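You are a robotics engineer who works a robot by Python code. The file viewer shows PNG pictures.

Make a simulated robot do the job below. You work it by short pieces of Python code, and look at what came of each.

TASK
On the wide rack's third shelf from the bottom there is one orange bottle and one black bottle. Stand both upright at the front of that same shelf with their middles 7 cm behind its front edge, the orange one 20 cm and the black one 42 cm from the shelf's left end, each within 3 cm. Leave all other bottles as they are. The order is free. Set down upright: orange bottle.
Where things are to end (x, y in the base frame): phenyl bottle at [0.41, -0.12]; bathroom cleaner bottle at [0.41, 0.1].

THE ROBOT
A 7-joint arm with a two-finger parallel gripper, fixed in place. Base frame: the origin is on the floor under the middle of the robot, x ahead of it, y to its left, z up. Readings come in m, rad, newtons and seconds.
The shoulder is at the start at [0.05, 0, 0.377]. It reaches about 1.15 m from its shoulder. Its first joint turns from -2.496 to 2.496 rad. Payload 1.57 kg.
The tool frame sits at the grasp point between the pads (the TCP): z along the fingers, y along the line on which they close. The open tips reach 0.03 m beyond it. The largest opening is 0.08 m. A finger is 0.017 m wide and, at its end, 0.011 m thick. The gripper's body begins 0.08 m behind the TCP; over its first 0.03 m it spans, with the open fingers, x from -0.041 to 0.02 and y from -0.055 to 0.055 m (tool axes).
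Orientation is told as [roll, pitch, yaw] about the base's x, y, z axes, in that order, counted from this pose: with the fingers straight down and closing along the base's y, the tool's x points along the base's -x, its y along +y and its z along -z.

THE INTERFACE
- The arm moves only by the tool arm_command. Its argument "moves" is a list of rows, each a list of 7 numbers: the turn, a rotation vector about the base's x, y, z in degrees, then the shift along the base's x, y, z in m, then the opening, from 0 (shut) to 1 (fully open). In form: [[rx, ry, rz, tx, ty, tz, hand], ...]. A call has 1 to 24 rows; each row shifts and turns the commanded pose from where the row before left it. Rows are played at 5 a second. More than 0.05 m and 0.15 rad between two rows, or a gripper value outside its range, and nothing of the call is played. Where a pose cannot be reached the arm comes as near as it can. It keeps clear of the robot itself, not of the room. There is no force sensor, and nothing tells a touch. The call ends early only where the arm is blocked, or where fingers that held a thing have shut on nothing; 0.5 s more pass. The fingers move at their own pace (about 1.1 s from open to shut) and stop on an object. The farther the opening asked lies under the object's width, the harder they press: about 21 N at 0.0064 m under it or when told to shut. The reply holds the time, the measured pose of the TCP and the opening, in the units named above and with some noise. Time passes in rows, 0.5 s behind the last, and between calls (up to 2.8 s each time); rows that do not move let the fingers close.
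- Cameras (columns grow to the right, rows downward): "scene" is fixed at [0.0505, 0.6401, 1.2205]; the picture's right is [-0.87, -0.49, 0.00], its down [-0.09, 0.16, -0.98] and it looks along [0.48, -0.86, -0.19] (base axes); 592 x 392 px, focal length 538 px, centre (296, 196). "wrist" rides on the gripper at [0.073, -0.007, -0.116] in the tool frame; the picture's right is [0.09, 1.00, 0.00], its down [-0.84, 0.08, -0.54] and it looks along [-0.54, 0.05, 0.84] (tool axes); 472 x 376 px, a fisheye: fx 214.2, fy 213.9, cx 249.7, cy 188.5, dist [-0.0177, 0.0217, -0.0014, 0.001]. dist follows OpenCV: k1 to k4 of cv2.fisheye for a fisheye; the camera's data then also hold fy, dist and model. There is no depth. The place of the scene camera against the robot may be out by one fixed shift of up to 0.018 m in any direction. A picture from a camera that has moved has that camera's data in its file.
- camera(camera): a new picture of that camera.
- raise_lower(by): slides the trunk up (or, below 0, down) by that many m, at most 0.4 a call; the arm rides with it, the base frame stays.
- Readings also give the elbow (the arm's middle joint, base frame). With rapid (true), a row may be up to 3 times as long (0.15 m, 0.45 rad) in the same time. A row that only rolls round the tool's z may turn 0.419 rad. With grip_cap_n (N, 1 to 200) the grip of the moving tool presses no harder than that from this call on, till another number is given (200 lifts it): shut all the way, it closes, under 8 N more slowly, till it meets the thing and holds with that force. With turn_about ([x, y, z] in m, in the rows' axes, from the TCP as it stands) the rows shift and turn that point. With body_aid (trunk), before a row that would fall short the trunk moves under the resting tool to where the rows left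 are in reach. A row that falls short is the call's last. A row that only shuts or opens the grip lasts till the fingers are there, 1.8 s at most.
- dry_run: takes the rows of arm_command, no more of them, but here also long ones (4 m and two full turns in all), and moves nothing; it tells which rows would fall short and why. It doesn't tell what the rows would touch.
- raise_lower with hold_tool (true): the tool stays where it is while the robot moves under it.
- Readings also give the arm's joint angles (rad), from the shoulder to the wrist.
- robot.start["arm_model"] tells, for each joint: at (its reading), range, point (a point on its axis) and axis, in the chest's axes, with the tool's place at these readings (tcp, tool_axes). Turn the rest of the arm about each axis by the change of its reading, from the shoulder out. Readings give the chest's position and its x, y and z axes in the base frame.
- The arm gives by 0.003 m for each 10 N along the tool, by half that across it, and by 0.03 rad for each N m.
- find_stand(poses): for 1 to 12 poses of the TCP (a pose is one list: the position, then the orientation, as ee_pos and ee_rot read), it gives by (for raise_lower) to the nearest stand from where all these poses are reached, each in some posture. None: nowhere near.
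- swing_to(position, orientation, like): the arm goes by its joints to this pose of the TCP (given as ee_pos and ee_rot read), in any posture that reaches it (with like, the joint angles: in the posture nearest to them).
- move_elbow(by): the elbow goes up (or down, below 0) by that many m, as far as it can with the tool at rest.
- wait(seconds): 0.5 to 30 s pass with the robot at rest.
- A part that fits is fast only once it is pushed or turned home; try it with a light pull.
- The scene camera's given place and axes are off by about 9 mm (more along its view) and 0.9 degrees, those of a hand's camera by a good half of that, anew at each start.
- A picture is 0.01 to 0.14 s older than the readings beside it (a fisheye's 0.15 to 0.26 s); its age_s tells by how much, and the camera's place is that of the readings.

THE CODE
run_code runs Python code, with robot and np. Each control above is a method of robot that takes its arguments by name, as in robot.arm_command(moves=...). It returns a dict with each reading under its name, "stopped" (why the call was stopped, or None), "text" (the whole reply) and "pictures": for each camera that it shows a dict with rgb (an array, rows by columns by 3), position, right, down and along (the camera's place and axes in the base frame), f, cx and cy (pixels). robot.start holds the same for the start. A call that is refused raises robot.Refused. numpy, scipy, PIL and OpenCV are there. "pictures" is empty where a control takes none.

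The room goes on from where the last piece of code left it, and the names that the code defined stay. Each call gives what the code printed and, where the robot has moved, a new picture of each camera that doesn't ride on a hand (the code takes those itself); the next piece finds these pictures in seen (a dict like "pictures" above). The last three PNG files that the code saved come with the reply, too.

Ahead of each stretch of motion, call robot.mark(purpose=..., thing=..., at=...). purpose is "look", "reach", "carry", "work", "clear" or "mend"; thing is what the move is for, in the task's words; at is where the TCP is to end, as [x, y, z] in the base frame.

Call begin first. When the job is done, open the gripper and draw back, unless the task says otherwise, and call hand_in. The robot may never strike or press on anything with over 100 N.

Request:
begin()

```text
The code runs in /workdir/runs/start0.
time_s: 0.0
ee_pos: [0.2401, -0.2894, 0.7372]
ee_rot: [0.0, 0.0, -0.001]
width: 0.0798
joint angles: [1.011, -0.014, -0.01, 0.326, 0.023, 0.627, -1.005]
elbow: [0.1129, -0.0893, 0.9934]
trunk travel left (down, up): [-0.097, 0.113]
chest position: [-0.0007, -0.0005, 0.4611]
chest axes: [[1.0, 0.0, 0.0001], [0.0, 1.0, 0.0], [-0.0001, 0.0, 1.0]]
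at 0 s; pictures: scene
```

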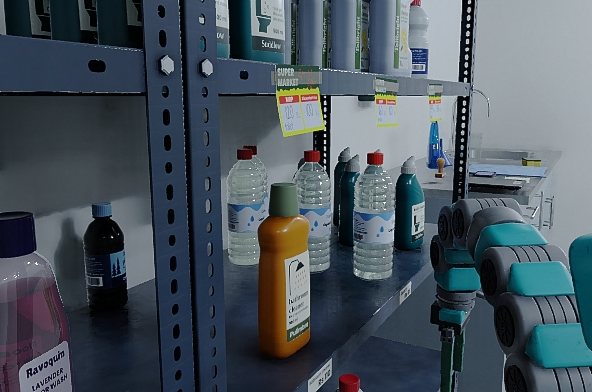

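```python
import pprint
from PIL import Image
s=robot.start
pprint.pprint({k:v for k,v in s.items() if k!='pictures'})
for k,p in s['pictures'].items():
    print(k,{a:b for a,b in p.items() if a!='rgb'})
def save(p,name,sc=2):
    im=Image.fromarray(np.asarray(p['rgb']).astype(np.uint8)); im=im.resize((im.width*sc,im.height*sc),Image.LANCZOS); im.save(name)
r=robot.camera(camera='wrist')
w0=r['pictures']['wrist']; print({a:b for a,b in w0.items() if a!='rgb'})
save(w0,'w0.png',3)
s0=s['pictures']['scene']; save(s0,'s0.png',3)
```

```text
{'arm_model': {'at': [1.01107,
                      -0.01396,
                      -0.011,
                      0.32568,
                      0.02321,
                      0.6271,
                      -1.00479],
               'axis': [[-0.0001, 0.0, -1.0],
                        [2.5422, 1.5928, -0.0001],
                        [1.0609, -1.6933, 0.0841],
                        [3.3908, 2.12, -0.0884],
                        [0.5105, -0.8038, 0.3054],
                        [2.5324, 1.6084, -0.0001],
                        [0.0, -0.0002, -1.0]],
               'point': [[0.05, 0.0, -0.0847],
                         [0.0484, 0.0025, 0.1442],
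                         [0.0459, 0.0081, 0.288],
                         [0.112, -0.0876, 0.5307],
                         [0.1488, -0.1454, 0.5527],
                         [0.2403, -0.2896, 0.4913],
                         [0.2403, -0.2896, 0.4313]],
               'range': [[-2.46091, 2.46091],
                         [-0.41888, 0.64577],
                         [-0.62832, 0.62832],
                         [-0.29671, 0.64577],
                         [-2.86234, 2.86234],
                         [-0.68068, 0.68068],
                         [-3.00197, 3.00197]],
               'slides': [False, False, False, False, False, False, False],
               'tcp': [0.2403, -0.2896, 0.2763],
               'tool_axes': [[-1.0, 0.0002, 0.0],
                             [0.0002, 1.0, -0.0002],
                             [0.0, -0.0002, -1.0]]},
 'chest axes': [[1.0, 0.0, 0.0001], [0.0, 1.0, 0.0], [-0.0001, 0.0, 1.0]],
 'chest position': [-0.0007, -0.0005, 0.4611],
 'ee_pos': [0.2401, -0.2894, 0.7372],
 'ee_rot': [0.0, 0.0, -0.001],
 'elbow': [0.1129, -0.0893, 0.9934],
 'joint angles': [1.011, -0.014, -0.01, 0.326, 0.023, 0.627, -1.005],
 'stopped': None,
 'text': 'time_s: 0.0\n'
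         'ee_pos: [0.2401, -0.2894, 0.7372]\n'
         'ee_rot: [0.0, 0.0, -0.001]\n'
         'width: 0.0798\n'
         'joint angles: [1.011, -0.014, -0.01, 0.326, 0.023, 0.627, -1.005]\n'
         'elbow: [0.1129, -0.0893, 0.9934]\n'
         'trunk travel left (down, up): [-0.097, 0.113]\n'
         'chest position: [-0.0007, -0.0005, 0.4611]\n'
         'chest axes: [[1.0, 0.0, 0.0001], [0.0, 1.0, 0.0], [-0.0001, 0.0, '
         '1.0]]',
 'time_s': 0.0,
 'trunk travel left (down, up)': [-0.097, 0.113],
 'width': 0.0798}
scene {'position': array([0.0505, 0.6401, 1.2205]), 'right': array([-0.8725, -0.4887,  0.    ]), 'down': array([-0.092 ,  0.1643, -0.9821]), 'along': array([ 0.4799, -0.8569, -0.1883]), 'f': 538.5, 'cx': 296.0, 'cy': 196.0, 'age_s': 0.059}
wrist {'position': array([ 0.1661, -0.296 ,  0.8516]), 'right': array([-9.160e-02,  9.958e-01, -6.000e-04]), 'down': array([0.8374, 0.0774, 0.541 ]), 'along': array([ 0.5388,  0.0491, -0.841 ]), 'f': 214.2, 'cx': 249.7, 'cy': 188.5, 'fy': 213.9, 'dist': array([-0.0177,  0.0217, -0.0014,  0.001 ]), 'model': 'fisheye', 'age_s': 0.209}
{'position': array([ 0.1661, -0.296 ,  0.8516]), 'right': array([-9.160e-02,  9.958e-01, -6.000e-04]), 'down': array([0.8374, 0.0774, 0.541 ]), 'along': array([ 0.5388,  0.0491, -0.841 ]), 'f': 214.2, 'cx': 249.7, 'cy': 188.5, 'fy': 213.9, 'dist': array([-0.0177,  0.0217, -0.0014,  0.001 ]), 'model': 'fisheye', 'age_s': 0.209}
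at 0 s; pictures: w0.png, s0.png
```

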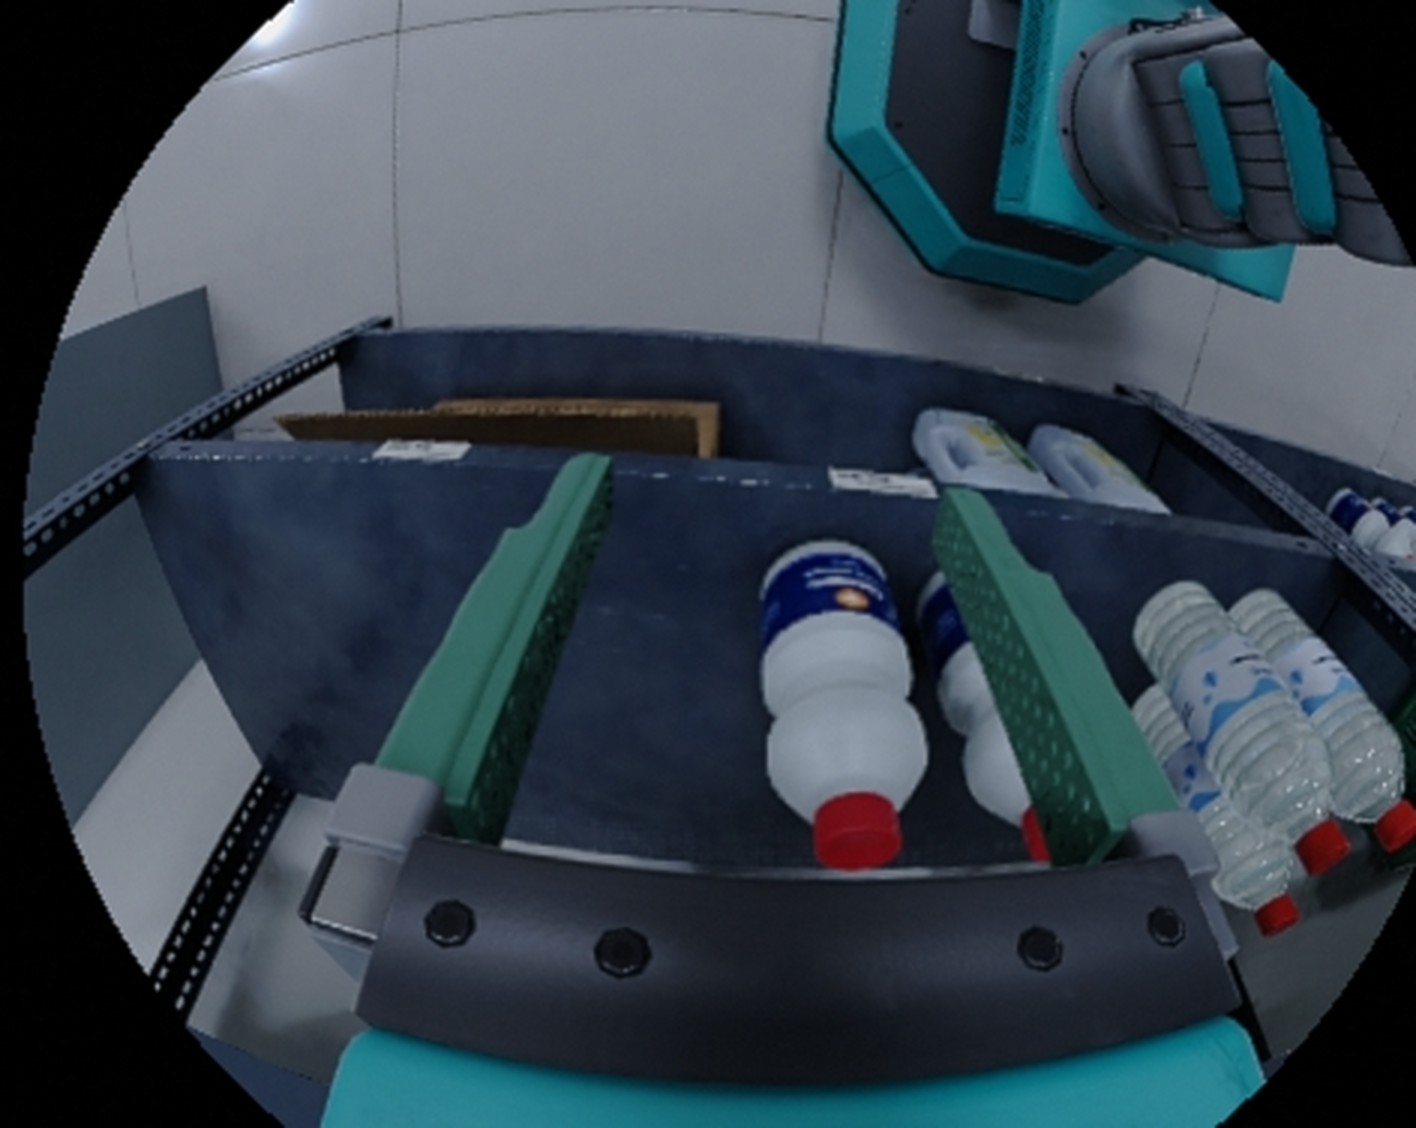

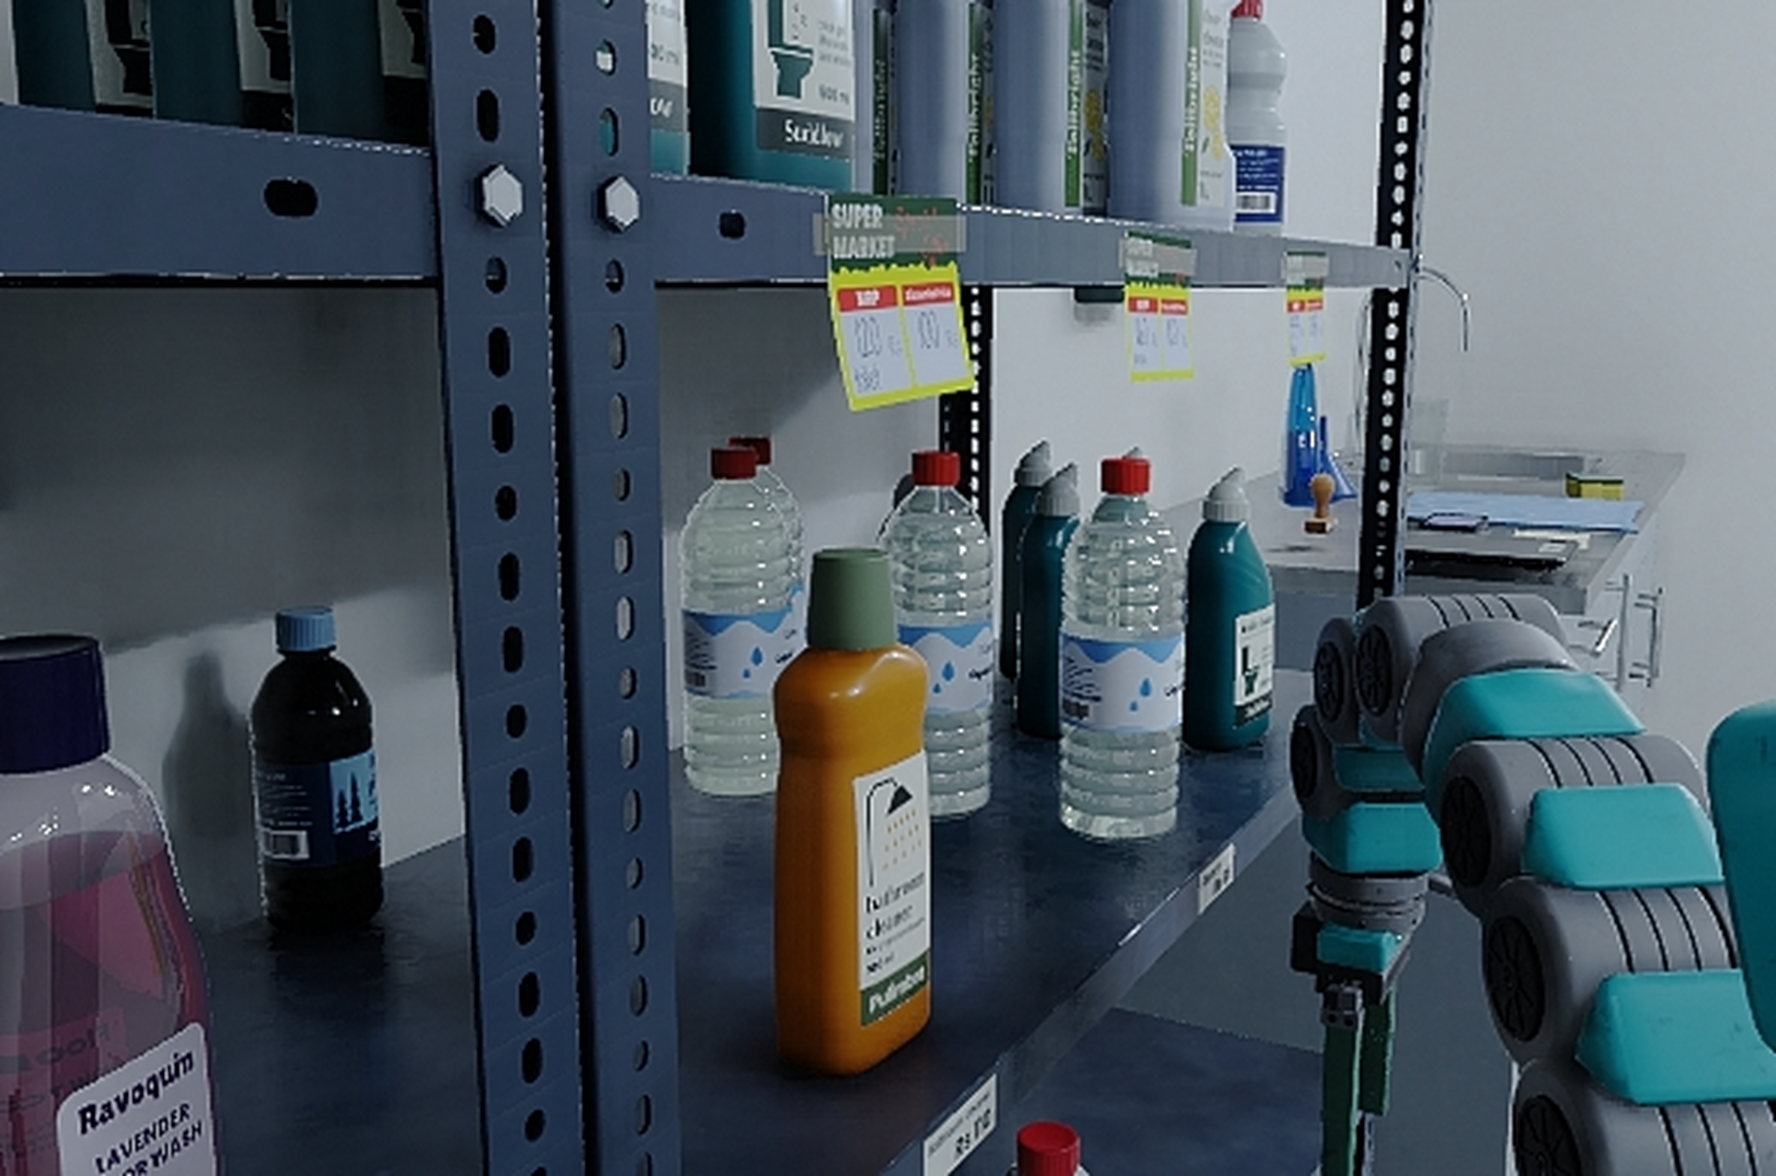

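```python
import cv2
def ray(p,u,v):
    if p.get('model')=='fisheye':
        K=np.array([[p['f'],0,p['cx']],[0,p['fy'],p['cy']],[0,0,1.]])
        xd=(u-p['cx'])/p['f']; yd=(v-p['cy'])/p['fy']; td=np.hypot(xd,yd); t=td; k=p['dist']
        for _ in range(30):
            t-= (t*(1+k[0]*t**2+k[1]*t**4+k[2]*t**6+k[3]*t**8)-td)/(1+3*k[0]*t**2+5*k[1]*t**4+7*k[2]*t**6+9*k[3]*t**8)
        d=np.array([np.sin(t)*xd/td,np.sin(t)*yd/td,np.cos(t)])
    else:
        d=np.array([(u-p['cx'])/p['f'],(v-p['cy'])/p['f'],1.])
    D=d[0]*np.array(p['right'])+d[1]*np.array(p['down'])+d[2]*np.array(p['along'])
    return np.array(p['position']),D/np.linalg.norm(D)
def hit(p,u,v,ax,val):
    o,d=ray(p,u,v); return o+d*(val-o[ax])/d[ax]
def proj(p,X):
    d=np.array(X)-p['position']; x,y,z=d@p['right'],d@p['down'],d@p['along']
    if p.get('model')=='fisheye':
        r=np.hypot(x,y); t=np.arctan2(r,z); k=p['dist']; td=t*(1+k[0]*t**2+k[1]*t**4+k[2]*t**6+k[3]*t**8)
        return np.array([p['cx']+p['f']*td*x/r,p['cy']+p['fy']*td*y/r])
    return np.array([p['cx']+p['f']*x/z,p['cy']+p['f']*y/z])
np.set_printoptions(precision=4,suppress=True)
for n,(u,v) in dict(edge1=(1130,930),edge2=(925,1135),edge3=(1285,785),upedge_top=(1000,208),upedge_bot=(1000,287),tag1=(850,410),tag1b=(975,388),tag2=(1132,380),tag2b=(1195,376),tag3=(1290,365),tag3b=(1325,358),post_l=(575,700),post_r=(668,700),farpost=(1365,500),farpost2=(1408,500)).items():
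    print(n,hit(s0,u/3,v/3,0,0.34))
def crop(p,box,name,sc=8,g=1.0):
    a=np.asarray(p['rgb']).astype(np.float32)/255; a=(a**g*255).astype(np.uint8)
    im=Image.fromarray(a).crop(box); im=im.resize((im.width*sc,im.height*sc),Image.BICUBIC); im.save(name)
crop(s0,(60,185,160,325),'c1.png',8,0.55)
crop(s0,(230,170,340,380),'c2.png',6,0.6)
crop(s0,(215,130,440,290),'c3.png',6,0.7)
print(proj(s0,s['ee_pos']))
```

```text
edge1 [ 0.34   -0.146   0.8726]
edge2 [0.34   0.0915 0.8688]
edge3 [ 0.34   -0.4495  0.8698]
upedge_top [0.34   0.03   1.2485]
upedge_bot [0.34   0.0291 1.217 ]
tag1 [0.34   0.1505 1.1751]
tag1b [0.34   0.0514 1.177 ]
tag2 [ 0.34   -0.1254  1.1708]
tag2b [ 0.34   -0.222   1.1678]
tag3 [ 0.34   -0.412   1.1651]
tag3b [ 0.34   -0.5005  1.1659]
post_l [0.34   0.3018 1.105 ]
post_r [0.34   0.2594 1.0952]
farpost [ 0.34   -0.6465  1.0488]
farpost2 [ 0.34   -0.8114  1.0293]
[454.9501 363.5729]
at 0 s; pictures: c1.png, c2.png, c3.png
```

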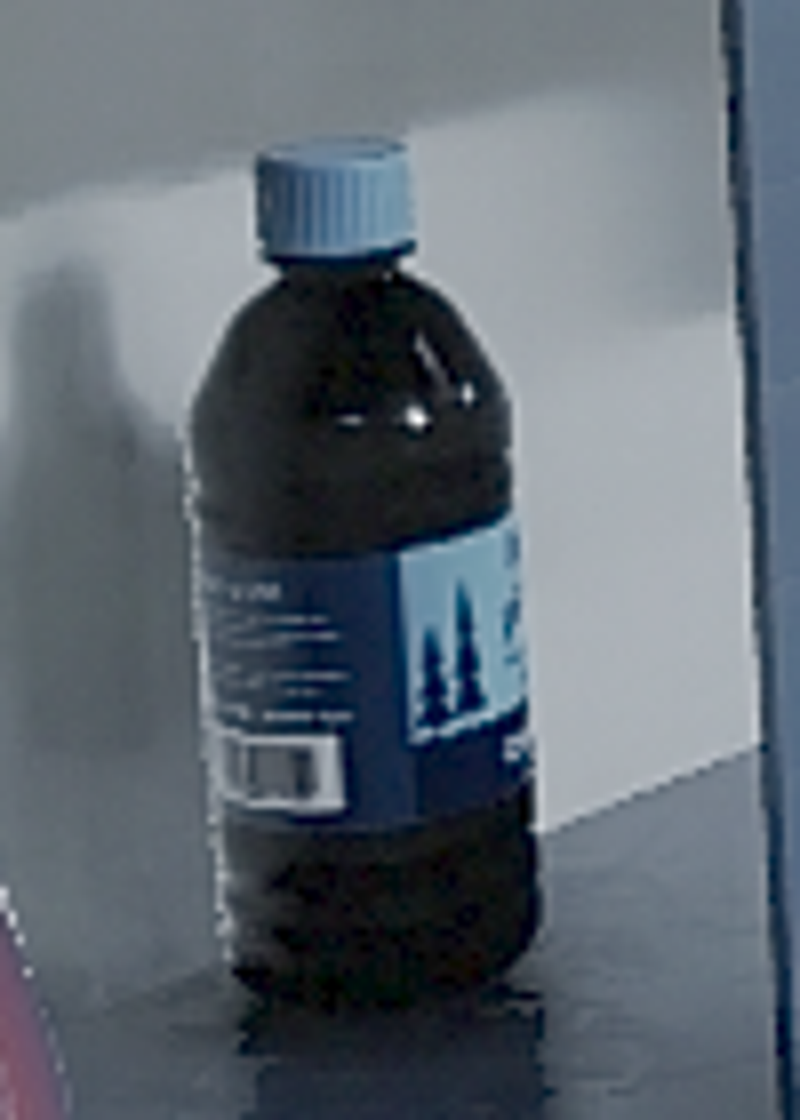

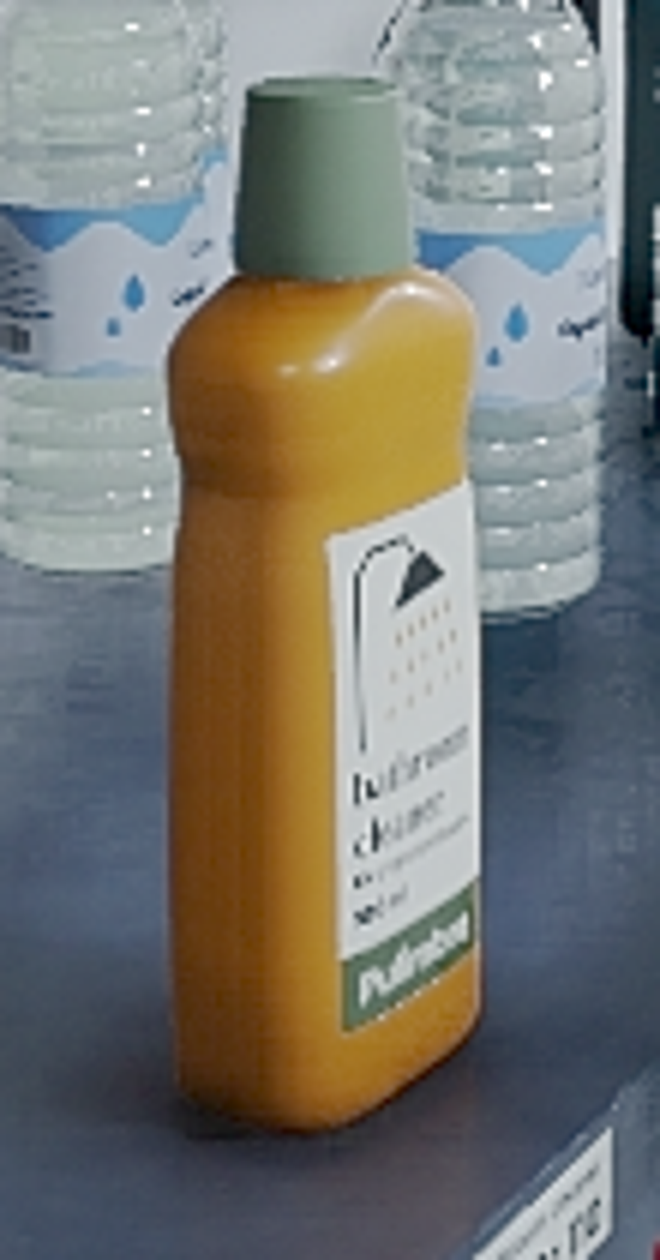

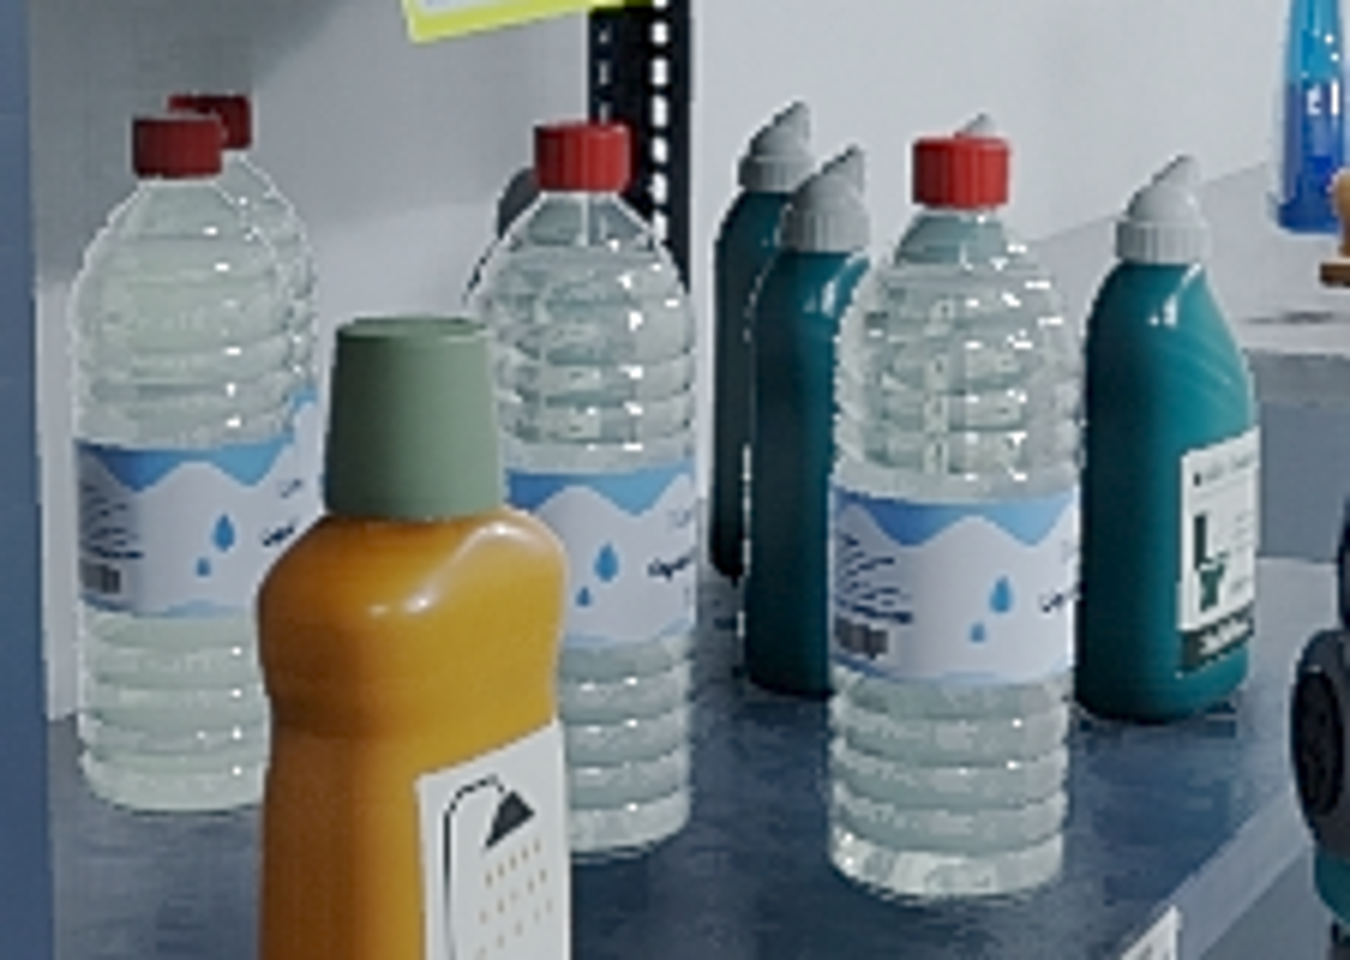

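```python
Z=0.87
for n,(u,v) in dict(or_bl=(230+180/6,170+1095/6),or_front=(230+310/6,170+1135/6),or_br=(230+482/6,170+1030/6),or_c=(230+330/6,170+1068/6),bl_front=(60+390/8,185+1012/8),bl_c=(60+385/8,185+965/8),w1=(1118/3,822/3),w2=(937/3,802/3),w3=(735/3,780/3),t1=(1226/3,738/3),back=(420/3,850/3),back2=(675/3,747/3)).items():
    print(n,hit(s0,u,v,2,Z))
print(hit(s0,230+322/6,170+88/6,0,0.41),hit(s0,60+335/8,185+150/8,0,0.75))
for n,(u,v) in dict(a=(150,455),b=(700,470),c=(1330,550),d=(380,335),e=(800,345),f=(1125,400)).items():
    print(n,hit(w0,u/3,v/3,0,0.34))
crop(s0,(410,280,500,392),'c1.png',10,0.55)
```

```text
or_bl [0.4289 0.0656 0.87  ]
or_front [0.3933 0.0673 0.87  ]
or_br [0.3839 0.0028 0.87  ]
or_c [0.4057 0.0373 0.87  ]
bl_front [0.7213 0.0675 0.87  ]
bl_c [0.7417 0.0506 0.87  ]
w1 [ 0.4135 -0.317   0.87  ]
w2 [ 0.5362 -0.2956  0.87  ]
w3 [ 0.6843 -0.2689  0.87  ]
t1 [ 0.4127 -0.5436  0.87  ]
back [ 0.7743 -0.0544  0.87  ]
back2 [ 0.7711 -0.3147  0.87  ]
[0.41   0.0318 1.1004] [0.75   0.0418 1.042 ]
a [ 0.34   -0.8073  0.4764]
b [ 0.34   -0.3123  0.4697]
c [0.34   0.2836 0.4718]
d [ 0.34   -0.7739  0.0828]
e [ 0.34   -0.2176  0.0697]
f [0.34  0.253 0.071]
at 0 s; pictures: c1.png
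```

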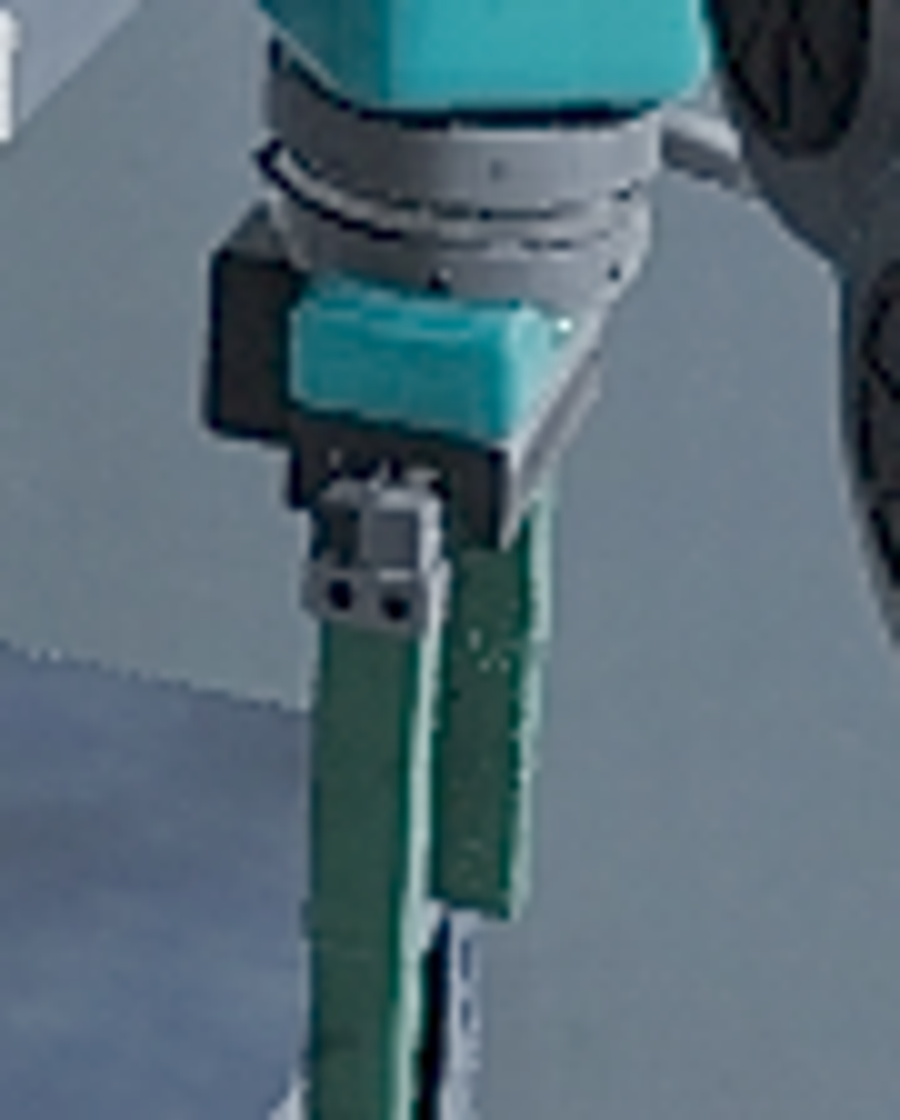

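```python
from scipy.spatial.transform import Rotation as Ro
from scipy.optimize import least_squares, minimize
from PIL import ImageDraw
def rx(a): c,s_=np.cos(a),np.sin(a); return np.array([[1,0,0],[0,c,-s_],[0,s_,c]])
def ry(a): c,s_=np.cos(a),np.sin(a); return np.array([[c,0,s_],[0,1,0],[-s_,0,c]])
def rz(a): c,s_=np.cos(a),np.sin(a); return np.array([[c,-s_,0],[s_,c,0],[0,0,1]])
R0=np.diag([-1.,1,-1])
def fk(q,cz=0.4611):
    p=np.array([0.0495,-0.0003,cz]); R=rz(-q[0]); P=[p.copy()]; L=0.072
    for i in range(3):
        R=R@ry(q[1]); p=p+R[:,2]*L; P.append(p)
    for i in range(2):
        R=R@rx(q[2]); p=p+R[:,2]*L; P.append(p)
    for i in range(4):
        R=R@ry(q[3]); p=p+R[:,2]*L; P.append(p)
    R=R@rz(q[4]); p=p+R[:,2]*0.0634; P.append(p)
    for l in (L,L,0.06):
        R=R@ry(q[5]); p=p+R[:,2]*l; P.append(p)
    R=R@rz(q[6]); p=p+R[:,2]*0.155; P.append(p)
    return np.array(P),R
q0=np.array(s['arm_model']['at'])
P,R=fk(q0); print(P-[0,0,0.4611]); print(R)
def rot2R(e): return Ro.from_euler('xyz',e).as_matrix()@R0
def R2rot(R): return Ro.from_matrix(R@R0.T).as_euler('xyz')
im=Image.fromarray(s0['rgb']).resize((592*3,392*3),Image.LANCZOS); d=ImageDraw.Draw(im)
for X in list(P)+[w0['position']]:
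    u,v=proj(s0,X)*3; d.ellipse([u-5,v-5,u+5,v+5],fill='red')
    rr=0.05*538.5/((X-s0['position'])@s0['along'])*3; d.ellipse([u-rr,v-rr,u+rr,v+rr],outline='yellow')
im.crop((1100,500,1776,1176)).resize((1352,1352)).save('ov.png')
r=robot.dry_run(moves=[[0,0,0,0,0,0.05,1]]); print(r)
```

```text
[[ 0.0495 -0.0003  0.    ]
 [ 0.049   0.0006  0.072 ]
 [ 0.0479  0.0023  0.144 ]
 [ 0.0463  0.0048  0.2159]
 [ 0.0454  0.0078  0.2878]
 [ 0.0451  0.0112  0.3598]
 [ 0.0571 -0.0051  0.4289]
 [ 0.08   -0.0394  0.4879]
 [ 0.1116 -0.088   0.5306]
 [ 0.1483 -0.1459  0.5526]
 [ 0.1807 -0.1968  0.5719]
 [ 0.2174 -0.2546  0.5494]
 [ 0.24   -0.2902  0.4911]
 [ 0.24   -0.2902  0.4311]
 [ 0.24   -0.2901  0.2761]]
[[-1.      0.0001 -0.0002]
 [ 0.0001  1.      0.0006]
 [ 0.0002  0.0006 -1.    ]]
{'stopped': None, 'text': 'would fall short: row 1 (row 1: joint 6 at its end (1 is at the shoulder); short by 0.008 m and 0.0 rad; the last pose is in reach with the trunk moved by 0.05 m; with body_aid the robot looks for a place from which the rows are in reach)', 'would fall short': 'row 1 (row 1: joint 6 at its end (1 is at the shoulder); short by 0.008 m and 0.0 rad; the last pose is in reach with the trunk moved by 0.05 m; with body_aid the robot looks for a place from which the rows are in reach)', 'pictures': {}}
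at 0 s; pictures: scene, ov.png
```

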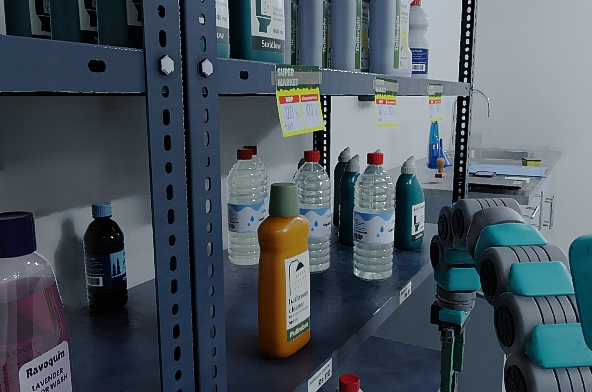

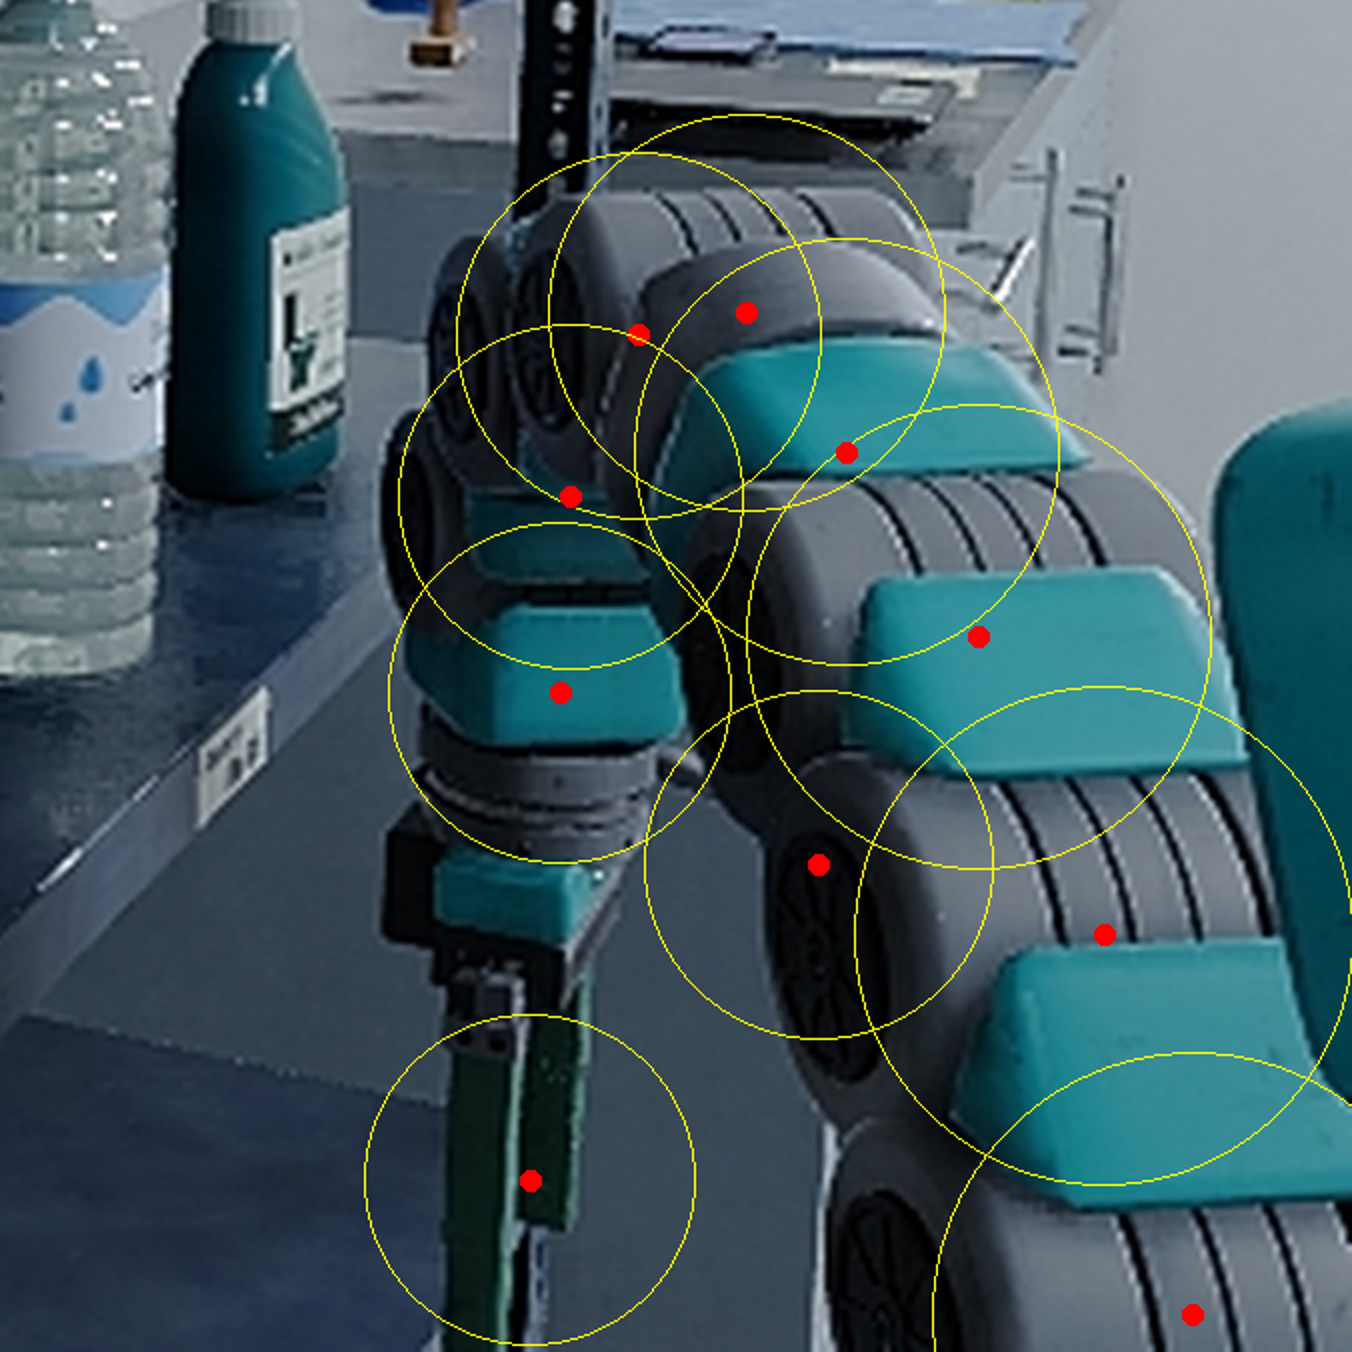

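```python
rng_=np.array(s['arm_model']['range']); lo,hi=rng_[:,0],rng_[:,1]
mult=np.array([1,3,2,4,1,3,1.])
def Rt(yaw,pitch): # camera under the hand; pitch = degrees below horizontal
    return rz(np.radians(yaw))@ry(-np.radians(90-pitch))@R0
def ik(p,R,qi,cz=0.4611,w=1e-3):
    def f(q):
        P,Rq=fk(q,cz); return np.r_[P[-1]-p,0.3*Ro.from_matrix(Rq@R.T).as_rotvec(),w*(q-qi)*mult]
    r=least_squares(f,np.clip(qi,lo+1e-4,hi-1e-4),bounds=(lo,hi)); return r.x,np.linalg.norm(r.fun[:6])
qi=np.array([0,-0.1,0,0.4,0,0.2,0])
for cz in (0.3641,0.41,0.4611,0.52):
  print('cz',cz)
  for n,p,yaw,pit in [('Apre',(0.33,0.03,1.095),5,12),('A',(0.406,0.035,1.078),5,12),('B',(0.41,0.10,1.078),5,12),('Cpre',(0.45,-0.05,1.02),15,12),('C',(0.742,0.048,0.975),18,12),('C0',(0.742,0.048,0.975),25,12),('D',(0.41,-0.12,0.975),0,12),('Dpost',(0.33,-0.12,0.99),0,12)]:
    q,e=ik(np.array(p),Rt(yaw,pit),qi,cz); P,_=fk(q,cz); print('  ',n,q,round(e,4),'minx',P[:,0].min().round(3),'elbow',P[8])
for n,p,yaw,pit in [('Apre',(0.33,0.03,1.095),5,12),('A',(0.406,0.035,1.078),5,12),('B',(0.41,0.10,1.078),5,12),('Cpre',(0.45,-0.05,1.02),15,12),('C',(0.742,0.048,0.975),18,12),('D',(0.41,-0.12,0.975),0,12),('Dpost',(0.33,-0.12,0.99),0,12)]:
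    print(n,robot.find_stand(poses=[list(p)+list(R2rot(Rt(yaw,pit)))])['text'])
for (u,v) in [(1000,210),(1283,298),(1295,245)]: print(hit(w0,u/3,v/3,2,0.377))
```

```text
cz 0.3641
   Apre [-0.044  -0.0814 -0.0044  0.1136  0.0462  0.5233 -0.0011] 0.0 minx -0.031 elbow [-0.0239 -0.0007  0.9315]
   A [-0.05   -0.0609 -0.0063  0.1454  0.042   0.4603 -0.0041] 0.0 minx -0.006 elbow [0.0202 0.0022 0.933 ]
   B [-0.0677 -0.0481 -0.0682  0.1293  0.0671  0.4673  0.1129] 0.0 minx 0.006 elbow [0.0302 0.0414 0.9321]
   Cpre [-0.0983 -0.0834  0.1575  0.2206  0.0162  0.3918 -0.3216] 0.0 minx -0.017 elbow [ 0.0312 -0.0957  0.9113]
   C [ 0.0339  0.1977  0.0263  0.0065  0.3836  0.4057 -0.2664] 0.0001 minx 0.05 elbow [ 0.3342 -0.027   0.8574]
   C0 [ 0.1052  0.2404  0.0303 -0.0549  0.5666  0.4573 -0.3082] 0.0036 minx 0.05 elbow [ 0.3623 -0.0529  0.8364]
   D [ 0.1039 -0.1446  0.1649  0.3137 -0.1189  0.3213 -0.2168] 0.0 minx -0.082 elbow [-0.035  -0.0819  0.8927]
   Dpost [ 0.0891 -0.1859  0.171   0.3021 -0.1668  0.376  -0.193 ] 0.0 minx -0.122 elbow [-0.0944 -0.082   0.8816]
cz 0.41
   Apre [-0.0538 -0.1441 -0.006   0.2262  0.0413  0.4359 -0.0081] 0.0 minx -0.086 elbow [-0.0675 -0.003   0.9587]
   A [-0.0597 -0.1142 -0.0071  0.246   0.0379  0.3796 -0.0095] 0.0 minx -0.054 elbow [-0.0162 -0.      0.9644]
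   B [-0.088  -0.1036 -0.0804  0.2341  0.0865  0.3835  0.1046] 0.0 minx -0.046 elbow [-0.0084  0.0424  0.9638]
   Cpre [-0.0742 -0.1218  0.188   0.2974 -0.0333  0.3281 -0.3337] 0.0 minx -0.05 elbow [ 0.0084 -0.1073  0.94  ]
   C [-0.0974  0.1257  0.0828  0.1468  0.3074  0.2939 -0.413 ] 0.0 minx 0.05 elbow [ 0.2916 -0.0286  0.9163]
   C0 [-0.0647  0.1451  0.1006  0.1203  0.4743  0.3373 -0.5603] 0.0 minx 0.05 elbow [ 0.3071 -0.0471  0.9083]
   D [ 0.1689 -0.1721  0.1991  0.3771 -0.1436  0.2684 -0.2307] 0.0 minx -0.107 elbow [-0.0516 -0.0849  0.9203]
   Dpost [ 0.1688 -0.2176  0.2167  0.367  -0.2019  0.3257 -0.2013] 0.0 minx -0.149 elbow [-0.1136 -0.0842  0.905 ]
cz 0.4611
   Apre [-0.0629 -0.1927 -0.008   0.3159  0.0396  0.3649 -0.0119] 0.0 minx -0.128 elbow [-0.0982 -0.0051  0.9879]
   A [-0.0696 -0.1567 -0.0082  0.3305  0.0344  0.3095 -0.0115] 0.0 minx -0.092 elbow [-0.0423 -0.0022  0.9977]
   B [-0.1254 -0.1459 -0.0975  0.3198  0.0996  0.3126  0.1047] 0.0 minx -0.084 elbow [-0.0353  0.0428  0.997 ]
   Cpre [-0.0181 -0.1525  0.2307  0.368  -0.0811  0.2688 -0.3517] 0.0 minx -0.076 elbow [-0.0084 -0.118   0.9703]
   C [-0.2028  0.0879  0.1468  0.2287  0.1993  0.2155 -0.4785] 0.0 minx 0.05 elbow [ 0.2748 -0.0423  0.9601]
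   C0 [-0.2092  0.1018  0.1828  0.2038  0.3433  0.2607 -0.6717] 0.0 minx 0.05 elbow [ 0.2877 -0.0609  0.9524]
   D [ 0.2692 -0.1944  0.2489  0.4394 -0.17    0.2162 -0.2623] 0.0 minx -0.127 elbow [-0.0642 -0.087   0.95  ]
   Dpost [ 0.3051 -0.2434  0.291   0.4293 -0.2469  0.2794 -0.2299] 0.0 minx -0.17 elbow [-0.1284 -0.0838  0.9295]
cz 0.52
   Apre [-0.0744 -0.2369 -0.0116  0.4006  0.04    0.2963 -0.0138] 0.0 minx -0.163 elbow [-0.1226 -0.0073  1.0215]
   A [-0.0812 -0.1945 -0.0098  0.4117  0.0303  0.2391 -0.0103] 0.0 minx -0.123 elbow [-0.0623 -0.0045  1.0356]
   B [-0.1851 -0.1821 -0.1247  0.401   0.1146  0.2428  0.1157] 0.0 minx -0.115 elbow [-0.0557  0.0429  1.0344]
   Cpre [ 0.0875 -0.176   0.2944  0.4381 -0.1337  0.21   -0.387 ] 0.0 minx -0.098 elbow [-0.0204 -0.1275  1.0033]
   C [-0.2788  0.06    0.2211  0.2976  0.0453  0.1408 -0.4907] 0.0 minx 0.05 elbow [ 0.269  -0.0632  1.0007]
   C0 [-0.3223  0.0677  0.2782  0.2697  0.1698  0.1881 -0.7267] 0.0 minx 0.05 elbow [ 0.2805 -0.0848  0.99  ]
   D [ 0.4342 -0.2095  0.326   0.5045 -0.1954  0.1635 -0.3327] 0.0 minx -0.141 elbow [-0.0727 -0.0878  0.9823]
   Dpost [ 0.5736 -0.2582  0.4185  0.4928 -0.2779  0.2413 -0.3276] 0.0 minx -0.18 elbow [-0.1379 -0.0748  0.9537]
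Apre by: 0.1
A by: 0.1
B by: 0.0
Cpre by: 0.0
C by: 0.1
D by: 0.0
Dpost by: 0.0
[ 0.1433 -0.1131  0.377 ]
[0.1363 0.1897 0.377 ]
[0.0842 0.188  0.377 ]
at 0 s; pictures: scene
```

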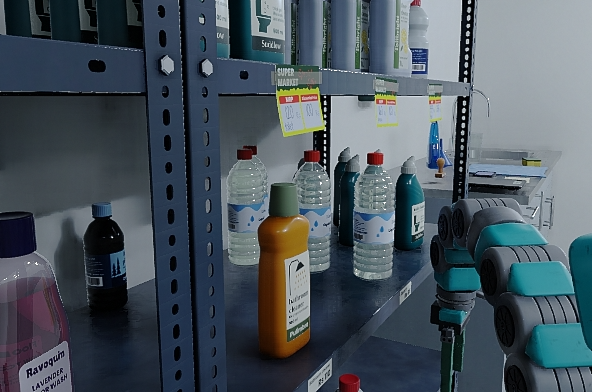

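```python
def sd_box(X,a,b):
    a,b=np.array(a),np.array(b); c=(a+b)/2;h=(b-a)/2; d=np.abs(X-c)-h
    return np.linalg.norm(np.maximum(d,0),axis=-1)+np.minimum(d.max(-1),0)
def sd_cyl(X,c,r,z0,z1):
    d=np.stack([np.hypot(X[:,0]-c[0],X[:,1]-c[1])-r,np.abs(X[:,2]-(z0+z1)/2)-(z1-z0)/2],-1)
    return np.linalg.norm(np.maximum(d,0),axis=-1)+np.minimum(d.max(-1),0)
def world(orange=(0.406,0.036),black=(0.742,0.05)):
    W={'shelf':lambda X:sd_box(X,(0.34,-0.85,0.835),(0.79,1,0.87)),'upper':lambda X:sd_box(X,(0.34,-0.85,1.215),(0.79,1,1.5)),
    'tag1':lambda X:sd_box(X,(0.325,0.04,1.165),(0.345,0.16,1.25)),'tag2':lambda X:sd_box(X,(0.325,-0.24,1.16),(0.345,-0.11,1.25)),
    'post':lambda X:sd_box(X,(0.335,0.255,0),(0.38,0.35,2)),'w1':lambda X:sd_cyl(X,(0.413,-0.315),0.042,0.87,1.13),'w2':lambda X:sd_cyl(X,(0.536,-0.295),0.042,0.87,1.13),'w3':lambda X:sd_cyl(X,(0.684,-0.268),0.042,0.87,1.13),
    'low':lambda X:sd_box(X,(0.36,-0.85,0.4),(0.79,1,0.75)),'wall':lambda X:0.80-X[:,0]}
    if orange is not None:
        W['orange']=lambda X:np.minimum(sd_box(X,(orange[0]-0.025,orange[1]-0.043,0.87),(orange[0]+0.025,orange[1]+0.043,1.055)),sd_cyl(X,orange,0.02,1.05,1.1))
    if black is not None: W['black']=lambda X:sd_cyl(X,black,0.033,0.87,1.045)
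    return W
def hand_pts(op=0.08):
    pts=[]
    for sg in (-1,1):
        for z in np.linspace(-0.08,0.025,12):
            for x in (-0.003,0.003): pts.append((x,sg*(op/2+0.0055),z,0.0058))
    for x in (-0.036,0.015):
        for y in (-0.05,0,0.05):
            for z in (-0.085,-0.11,-0.135): pts.append((x,y,z,0.008))
    pts.append((0.078,-0.007,-0.124,0.033))
    return np.array(pts)
def clear(q,cz,W,op=0.08):
    P,R=fk(q,cz); H=hand_pts(op); XH=P[-1]+H[:,:3]@R.T
    XA=np.concatenate([np.linspace(P[i],P[i+1],4) for i in range(len(P)-2)])
    return {k:(min((f(XH)-H[:,3]).min(),9),(f(XA)-0.055).min()) for k,f in W.items()}
def report(Q,cz,W,op=0.08):
    C=[clear(q,cz,W,op) for q in Q]
    print({k:(round(min(c[k][0] for c in C),3),round(min(c[k][1] for c in C),3)) for k in W})
def rows_from(poses,p,R,hands):
    rows=[]
    if np.isscalar(hands): hands=[hands]*len(poses)
    for (pp,RR),h in zip(poses,hands):
        rows.append([float(x) for x in np.r_[np.degrees(Ro.from_matrix(RR@R.T).as_rotvec()),np.array(pp)-p,h]]); p,R=np.array(pp),RR
    return rows
def lim(rows): a=np.array(rows); return len(a),np.radians(np.linalg.norm(a[:,:3],axis=1)).max().round(3),np.linalg.norm(a[:,3:6],axis=1).max().round(3)
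cz=0.4611
pV=np.array([0.285,-0.035,1.05]); RV=Rt(-3,20)
qV,e=ik(pV,RV,np.array([0.2,-0.2,0,0.32,0,0.42,-0.1]),cz); print(qV,e)
T=np.linspace(0,1,17)[1:]; T=0.5*T+0.5*(3*T**2-2*T**3)
Q=[q0+(qV-q0)*t for t in T]
report(Q,cz,world())
poses=[(fk(q,cz)[0][-1],fk(q,cz)[1]) for q in Q]
for p_,R_ in poses: print(p_,R_[:,2])
rows1=rows_from(poses,np.array(s['ee_pos']),rot2R(s['ee_rot']),1.0); print(lim(rows1))
print(robot.dry_run(moves=rows1)['text'])
rest=[((0.33,0.03,1.095),Rt(5,12)),((0.406,0.035,1.078),Rt(5,12)),((0.41,0.10,1.085),Rt(5,12)),((0.32,0.09,1.09),Rt(5,12)),((0.34,-0.06,1.03),Rt(15,12)),((0.742,0.048,0.975),Rt(18,12)),((0.41,-0.12,0.975),Rt(0,12)),((0.31,-0.12,0.99),Rt(0,12))]
print(robot.dry_run(moves=rows1+rows_from(rest,pV,RV,1.0))['text'])
```

```text
[ 0.1638 -0.2191  0.0413  0.3254  0.0363  0.4268 -0.0927] 4.2223712549140055e-07
{'shelf': (np.float64(-0.017), np.float64(0.044)), 'upper': (np.float64(0.147), np.float64(0.14)), 'tag1': (np.float64(0.106), np.float64(0.132)), 'tag2': (np.float64(0.097), np.float64(0.089)), 'post': (np.float64(0.241), np.float64(0.284)), 'w1': (np.float64(0.058), np.float64(0.072)), 'w2': (np.float64(0.157), np.float64(0.186)), 'w3': (np.float64(0.295), np.float64(0.328)), 'low': (np.float64(0.049), np.float64(0.135)), 'wall': (np.float64(0.435), np.float64(0.482)), 'orange': (np.float64(0.039), np.float64(0.119)), 'black': (np.float64(0.365), np.float64(0.436))}
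[ 0.2496 -0.2848  0.7464] [ 0.0284 -0.0342 -0.999 ]
[ 0.2615 -0.2772  0.7586] [ 0.0681 -0.0758 -0.9948]
[ 0.2748 -0.2671  0.7737] [ 0.1192 -0.1207 -0.9855]
[ 0.2888 -0.2544  0.7914] [ 0.1814 -0.1651 -0.9695]
[ 0.3023 -0.2388  0.8116] [ 0.2538 -0.205  -0.9453]
[ 0.3144 -0.2206  0.8339] [ 0.3343 -0.2369 -0.9122]
[ 0.3243 -0.2001  0.8579] [ 0.42   -0.2582 -0.87  ]
[ 0.3312 -0.1779  0.8831] [ 0.5075 -0.2671 -0.8192]
[ 0.3346 -0.1547  0.9089] [ 0.5931 -0.263  -0.761 ]
[ 0.3343 -0.1316  0.9345] [ 0.6731 -0.247  -0.6971]
[ 0.3304 -0.1093  0.9593] [ 0.7445 -0.2208 -0.63  ]
[ 0.3235 -0.0889  0.9827] [ 0.8054 -0.1874 -0.5623]
[ 0.3144 -0.0708  1.0039] [ 0.8548 -0.1501 -0.4968]
[ 0.3041 -0.0557  1.0225] [ 0.8927 -0.1125 -0.4364]
[ 0.2939 -0.0438  1.038 ] [ 0.9201 -0.0779 -0.384 ]
[ 0.285 -0.035  1.05 ] [ 0.9384 -0.0492 -0.342 ]
(16, np.float64(0.106), np.float64(0.035))
every row is in reach
would fall short: row 19 (row 19: the arm would meet the robot's body; short by 0.042 m and 0.0 rad; another posture of the arm reaches the last pose; with body_aid the robot looks for a place from which the rows are in reach)
at 0 s; pictures: scene
```

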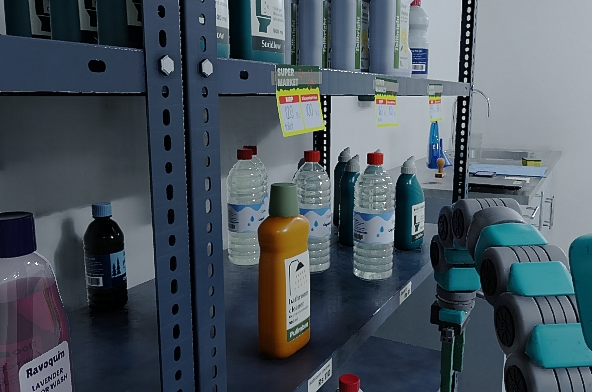

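```python
def report(Q,cz,W,op=0.08):
    C=[clear(q,cz,W,op) for q in Q]
    print(' '.join('%s %.3f/%.3f'%(k,min(c[k][0] for c in C),min(c[k][1] for c in C)) for k in W))
def track(poses,q,cz):
    Q=[];E=[]
    for p_,R_ in poses:
        q,e=ik(np.array(p_),R_,q,cz); Q.append(q);E.append(e)
    return Q,max(E)
from scipy.spatial.transform import Slerp
def bez(C,t):
    C=[np.array(c,float) for c in C]
    while len(C)>1: C=[a*(1-t)+b*t for a,b in zip(C[:-1],C[1:])]
    return C[0]
def ease(n,k=0.6):
    T=np.linspace(0,1,n+1)[1:]; return (1-k)*T+k*(3*T**2-2*T**3)
def path(C,Ra,Rb,n,k=0.6):
    sl=Slerp([0,1],Ro.from_matrix([Ra,Rb])); return [(bez(C,t),sl(min(t,1)).as_matrix()) for t in ease(n,k)]
p0=np.array(s['ee_pos']); Rs=rot2R(s['ee_rot'])
for yaw in (15,20,25,30):
    RA=Rt(yaw,12); a=RA[:,2]; pA=np.array([0.406,0.035,1.078])
    pV=np.array([0.27,-0.075,1.04]); RV=Rt(yaw-8,25)
    poses=path([p0,(0.275,-0.24,0.80),(0.26,-0.14,0.96),pV],Rs,RV,14)
    Q,e=track(poses,q0,cz); print(yaw,e,Q[-1]); report(Q,cz,world())
    rows1=rows_from(poses,p0,Rs,1.0); print(lim(rows1))
    pB=np.array((0.41,0.105,1.085))
    rest=[(pA-0.08*a,RA),(pA,RA),(pB,RA),(pB-0.1*a,RA),((0.34,-0.07,1.03),Rt(20,12)),((0.742,0.048,0.975),Rt(20,12)),((0.41,-0.12,0.975),Rt(20,12)),((0.31,-0.155,0.99),Rt(20,12))]
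    print(robot.dry_run(moves=rows1+rows_from(rest,pV,RV,1.0))['text'])
```

```text
15 5.115811294729751e-07 [ 0.9656 -0.1546  0.1566  0.2847  0.6394  0.5768 -0.6806]
shelf 0.051/0.052 upper 0.156/0.181 tag1 0.145/0.187 tag2 0.114/0.129 post 0.280/0.324 w1 0.089/0.081 w2 0.212/0.202 w3 0.354/0.350 low 0.089/0.138 wall 0.495/0.508 orange 0.089/0.212 black 0.421/0.517
(14, np.float64(0.105), np.float64(0.039))
every row is in reach
20 5.060693803937675e-07 [ 0.9361 -0.1421  0.1725  0.2764  0.6529  0.5924 -0.7191]
shelf 0.049/0.052 upper 0.152/0.180 tag1 0.148/0.193 tag2 0.109/0.129 post 0.279/0.324 w1 0.088/0.081 w2 0.211/0.202 w3 0.352/0.350 low 0.088/0.138 wall 0.491/0.508 orange 0.093/0.216 black 0.425/0.517
(14, np.float64(0.106), np.float64(0.039))
every row is in reach
25 5.047067831436537e-07 [ 0.9074 -0.1289  0.1866  0.267   0.6699  0.6096 -0.7551]
shelf 0.047/0.052 upper 0.148/0.177 tag1 0.149/0.197 tag2 0.104/0.129 post 0.279/0.325 w1 0.088/0.081 w2 0.210/0.202 w3 0.350/0.350 low 0.087/0.138 wall 0.488/0.508 orange 0.097/0.218 black 0.426/0.517
(14, np.float64(0.108), np.float64(0.039))
every row is in reach
30 4.238231017881441e-06 [ 0.7776 -0.1214  0.2083  0.2542  0.6063  0.6148 -0.7504]
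shelf 0.046/0.052 upper 0.144/0.173 tag1 0.150/0.202 tag2 0.099/0.129 post 0.279/0.325 w1 0.087/0.081 w2 0.209/0.202 w3 0.348/0.350 low 0.086/0.138 wall 0.485/0.508 orange 0.101/0.219 black 0.422/0.518
(14, np.float64(0.11), np.float64(0.039))
every row is in reach
at 0 s; pictures: scene
```

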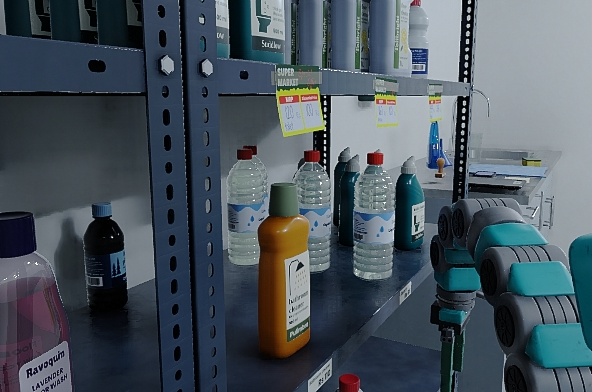

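```python
pV=np.array([0.27,-0.055,1.065]); RV=Rt(15,20)
poses=path([p0,(0.275,-0.24,0.80),(0.255,-0.14,0.98),pV],Rs,RV,14)
Q,e=track(poses,q0,cz); report(Q,cz,world())
rows1=rows_from(poses,p0,Rs,1.0); print(lim(rows1))
dr=robot.dry_run(moves=rows1)['text']; print(dr)
assert dr.startswith('every')
robot.mark(purpose='reach',thing='orange bottle',at=[float(x) for x in pV])
r=robot.arm_command(moves=rows1); print(r['text'], r['stopped'], list(r['pictures']))
cmd_p,cmd_R=pV,RV
w1=robot.camera(camera='wrist')['pictures']['wrist']; save(w1,'w1.png',3)
```

```text
shelf 0.049/0.052 upper 0.142/0.177 tag1 0.117/0.186 tag2 0.096/0.130 post 0.259/0.324 w1 0.089/0.082 w2 0.212/0.202 w3 0.353/0.351 low 0.088/0.139 wall 0.489/0.508 orange 0.093/0.218 black 0.421/0.518
(14, np.float64(0.115), np.float64(0.042))
every row is in reach
time_s: 4.0
ee_pos: [0.269, -0.0548, 1.0664]
ee_rot: [0.003, -1.221, 0.259]
width: 0.0798
joint angles: [0.674, -0.157, 0.187, 0.269, 0.527, 0.55, -0.613]
elbow: [-0.1009, -0.0171, 0.9842]
joints allow a turn about the tool's z of: [0.175, -3.316]
trunk travel left (down, up): [-0.097, 0.113]
chest position: [-0.0009, 0.0001, 0.4624]
chest axes: [[1.0, 0.0, 0.0013], [0.0, 1.0, -0.0009], [-0.0013, 0.0009, 1.0]] None []
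at 4 s; pictures: scene, w1.png
```

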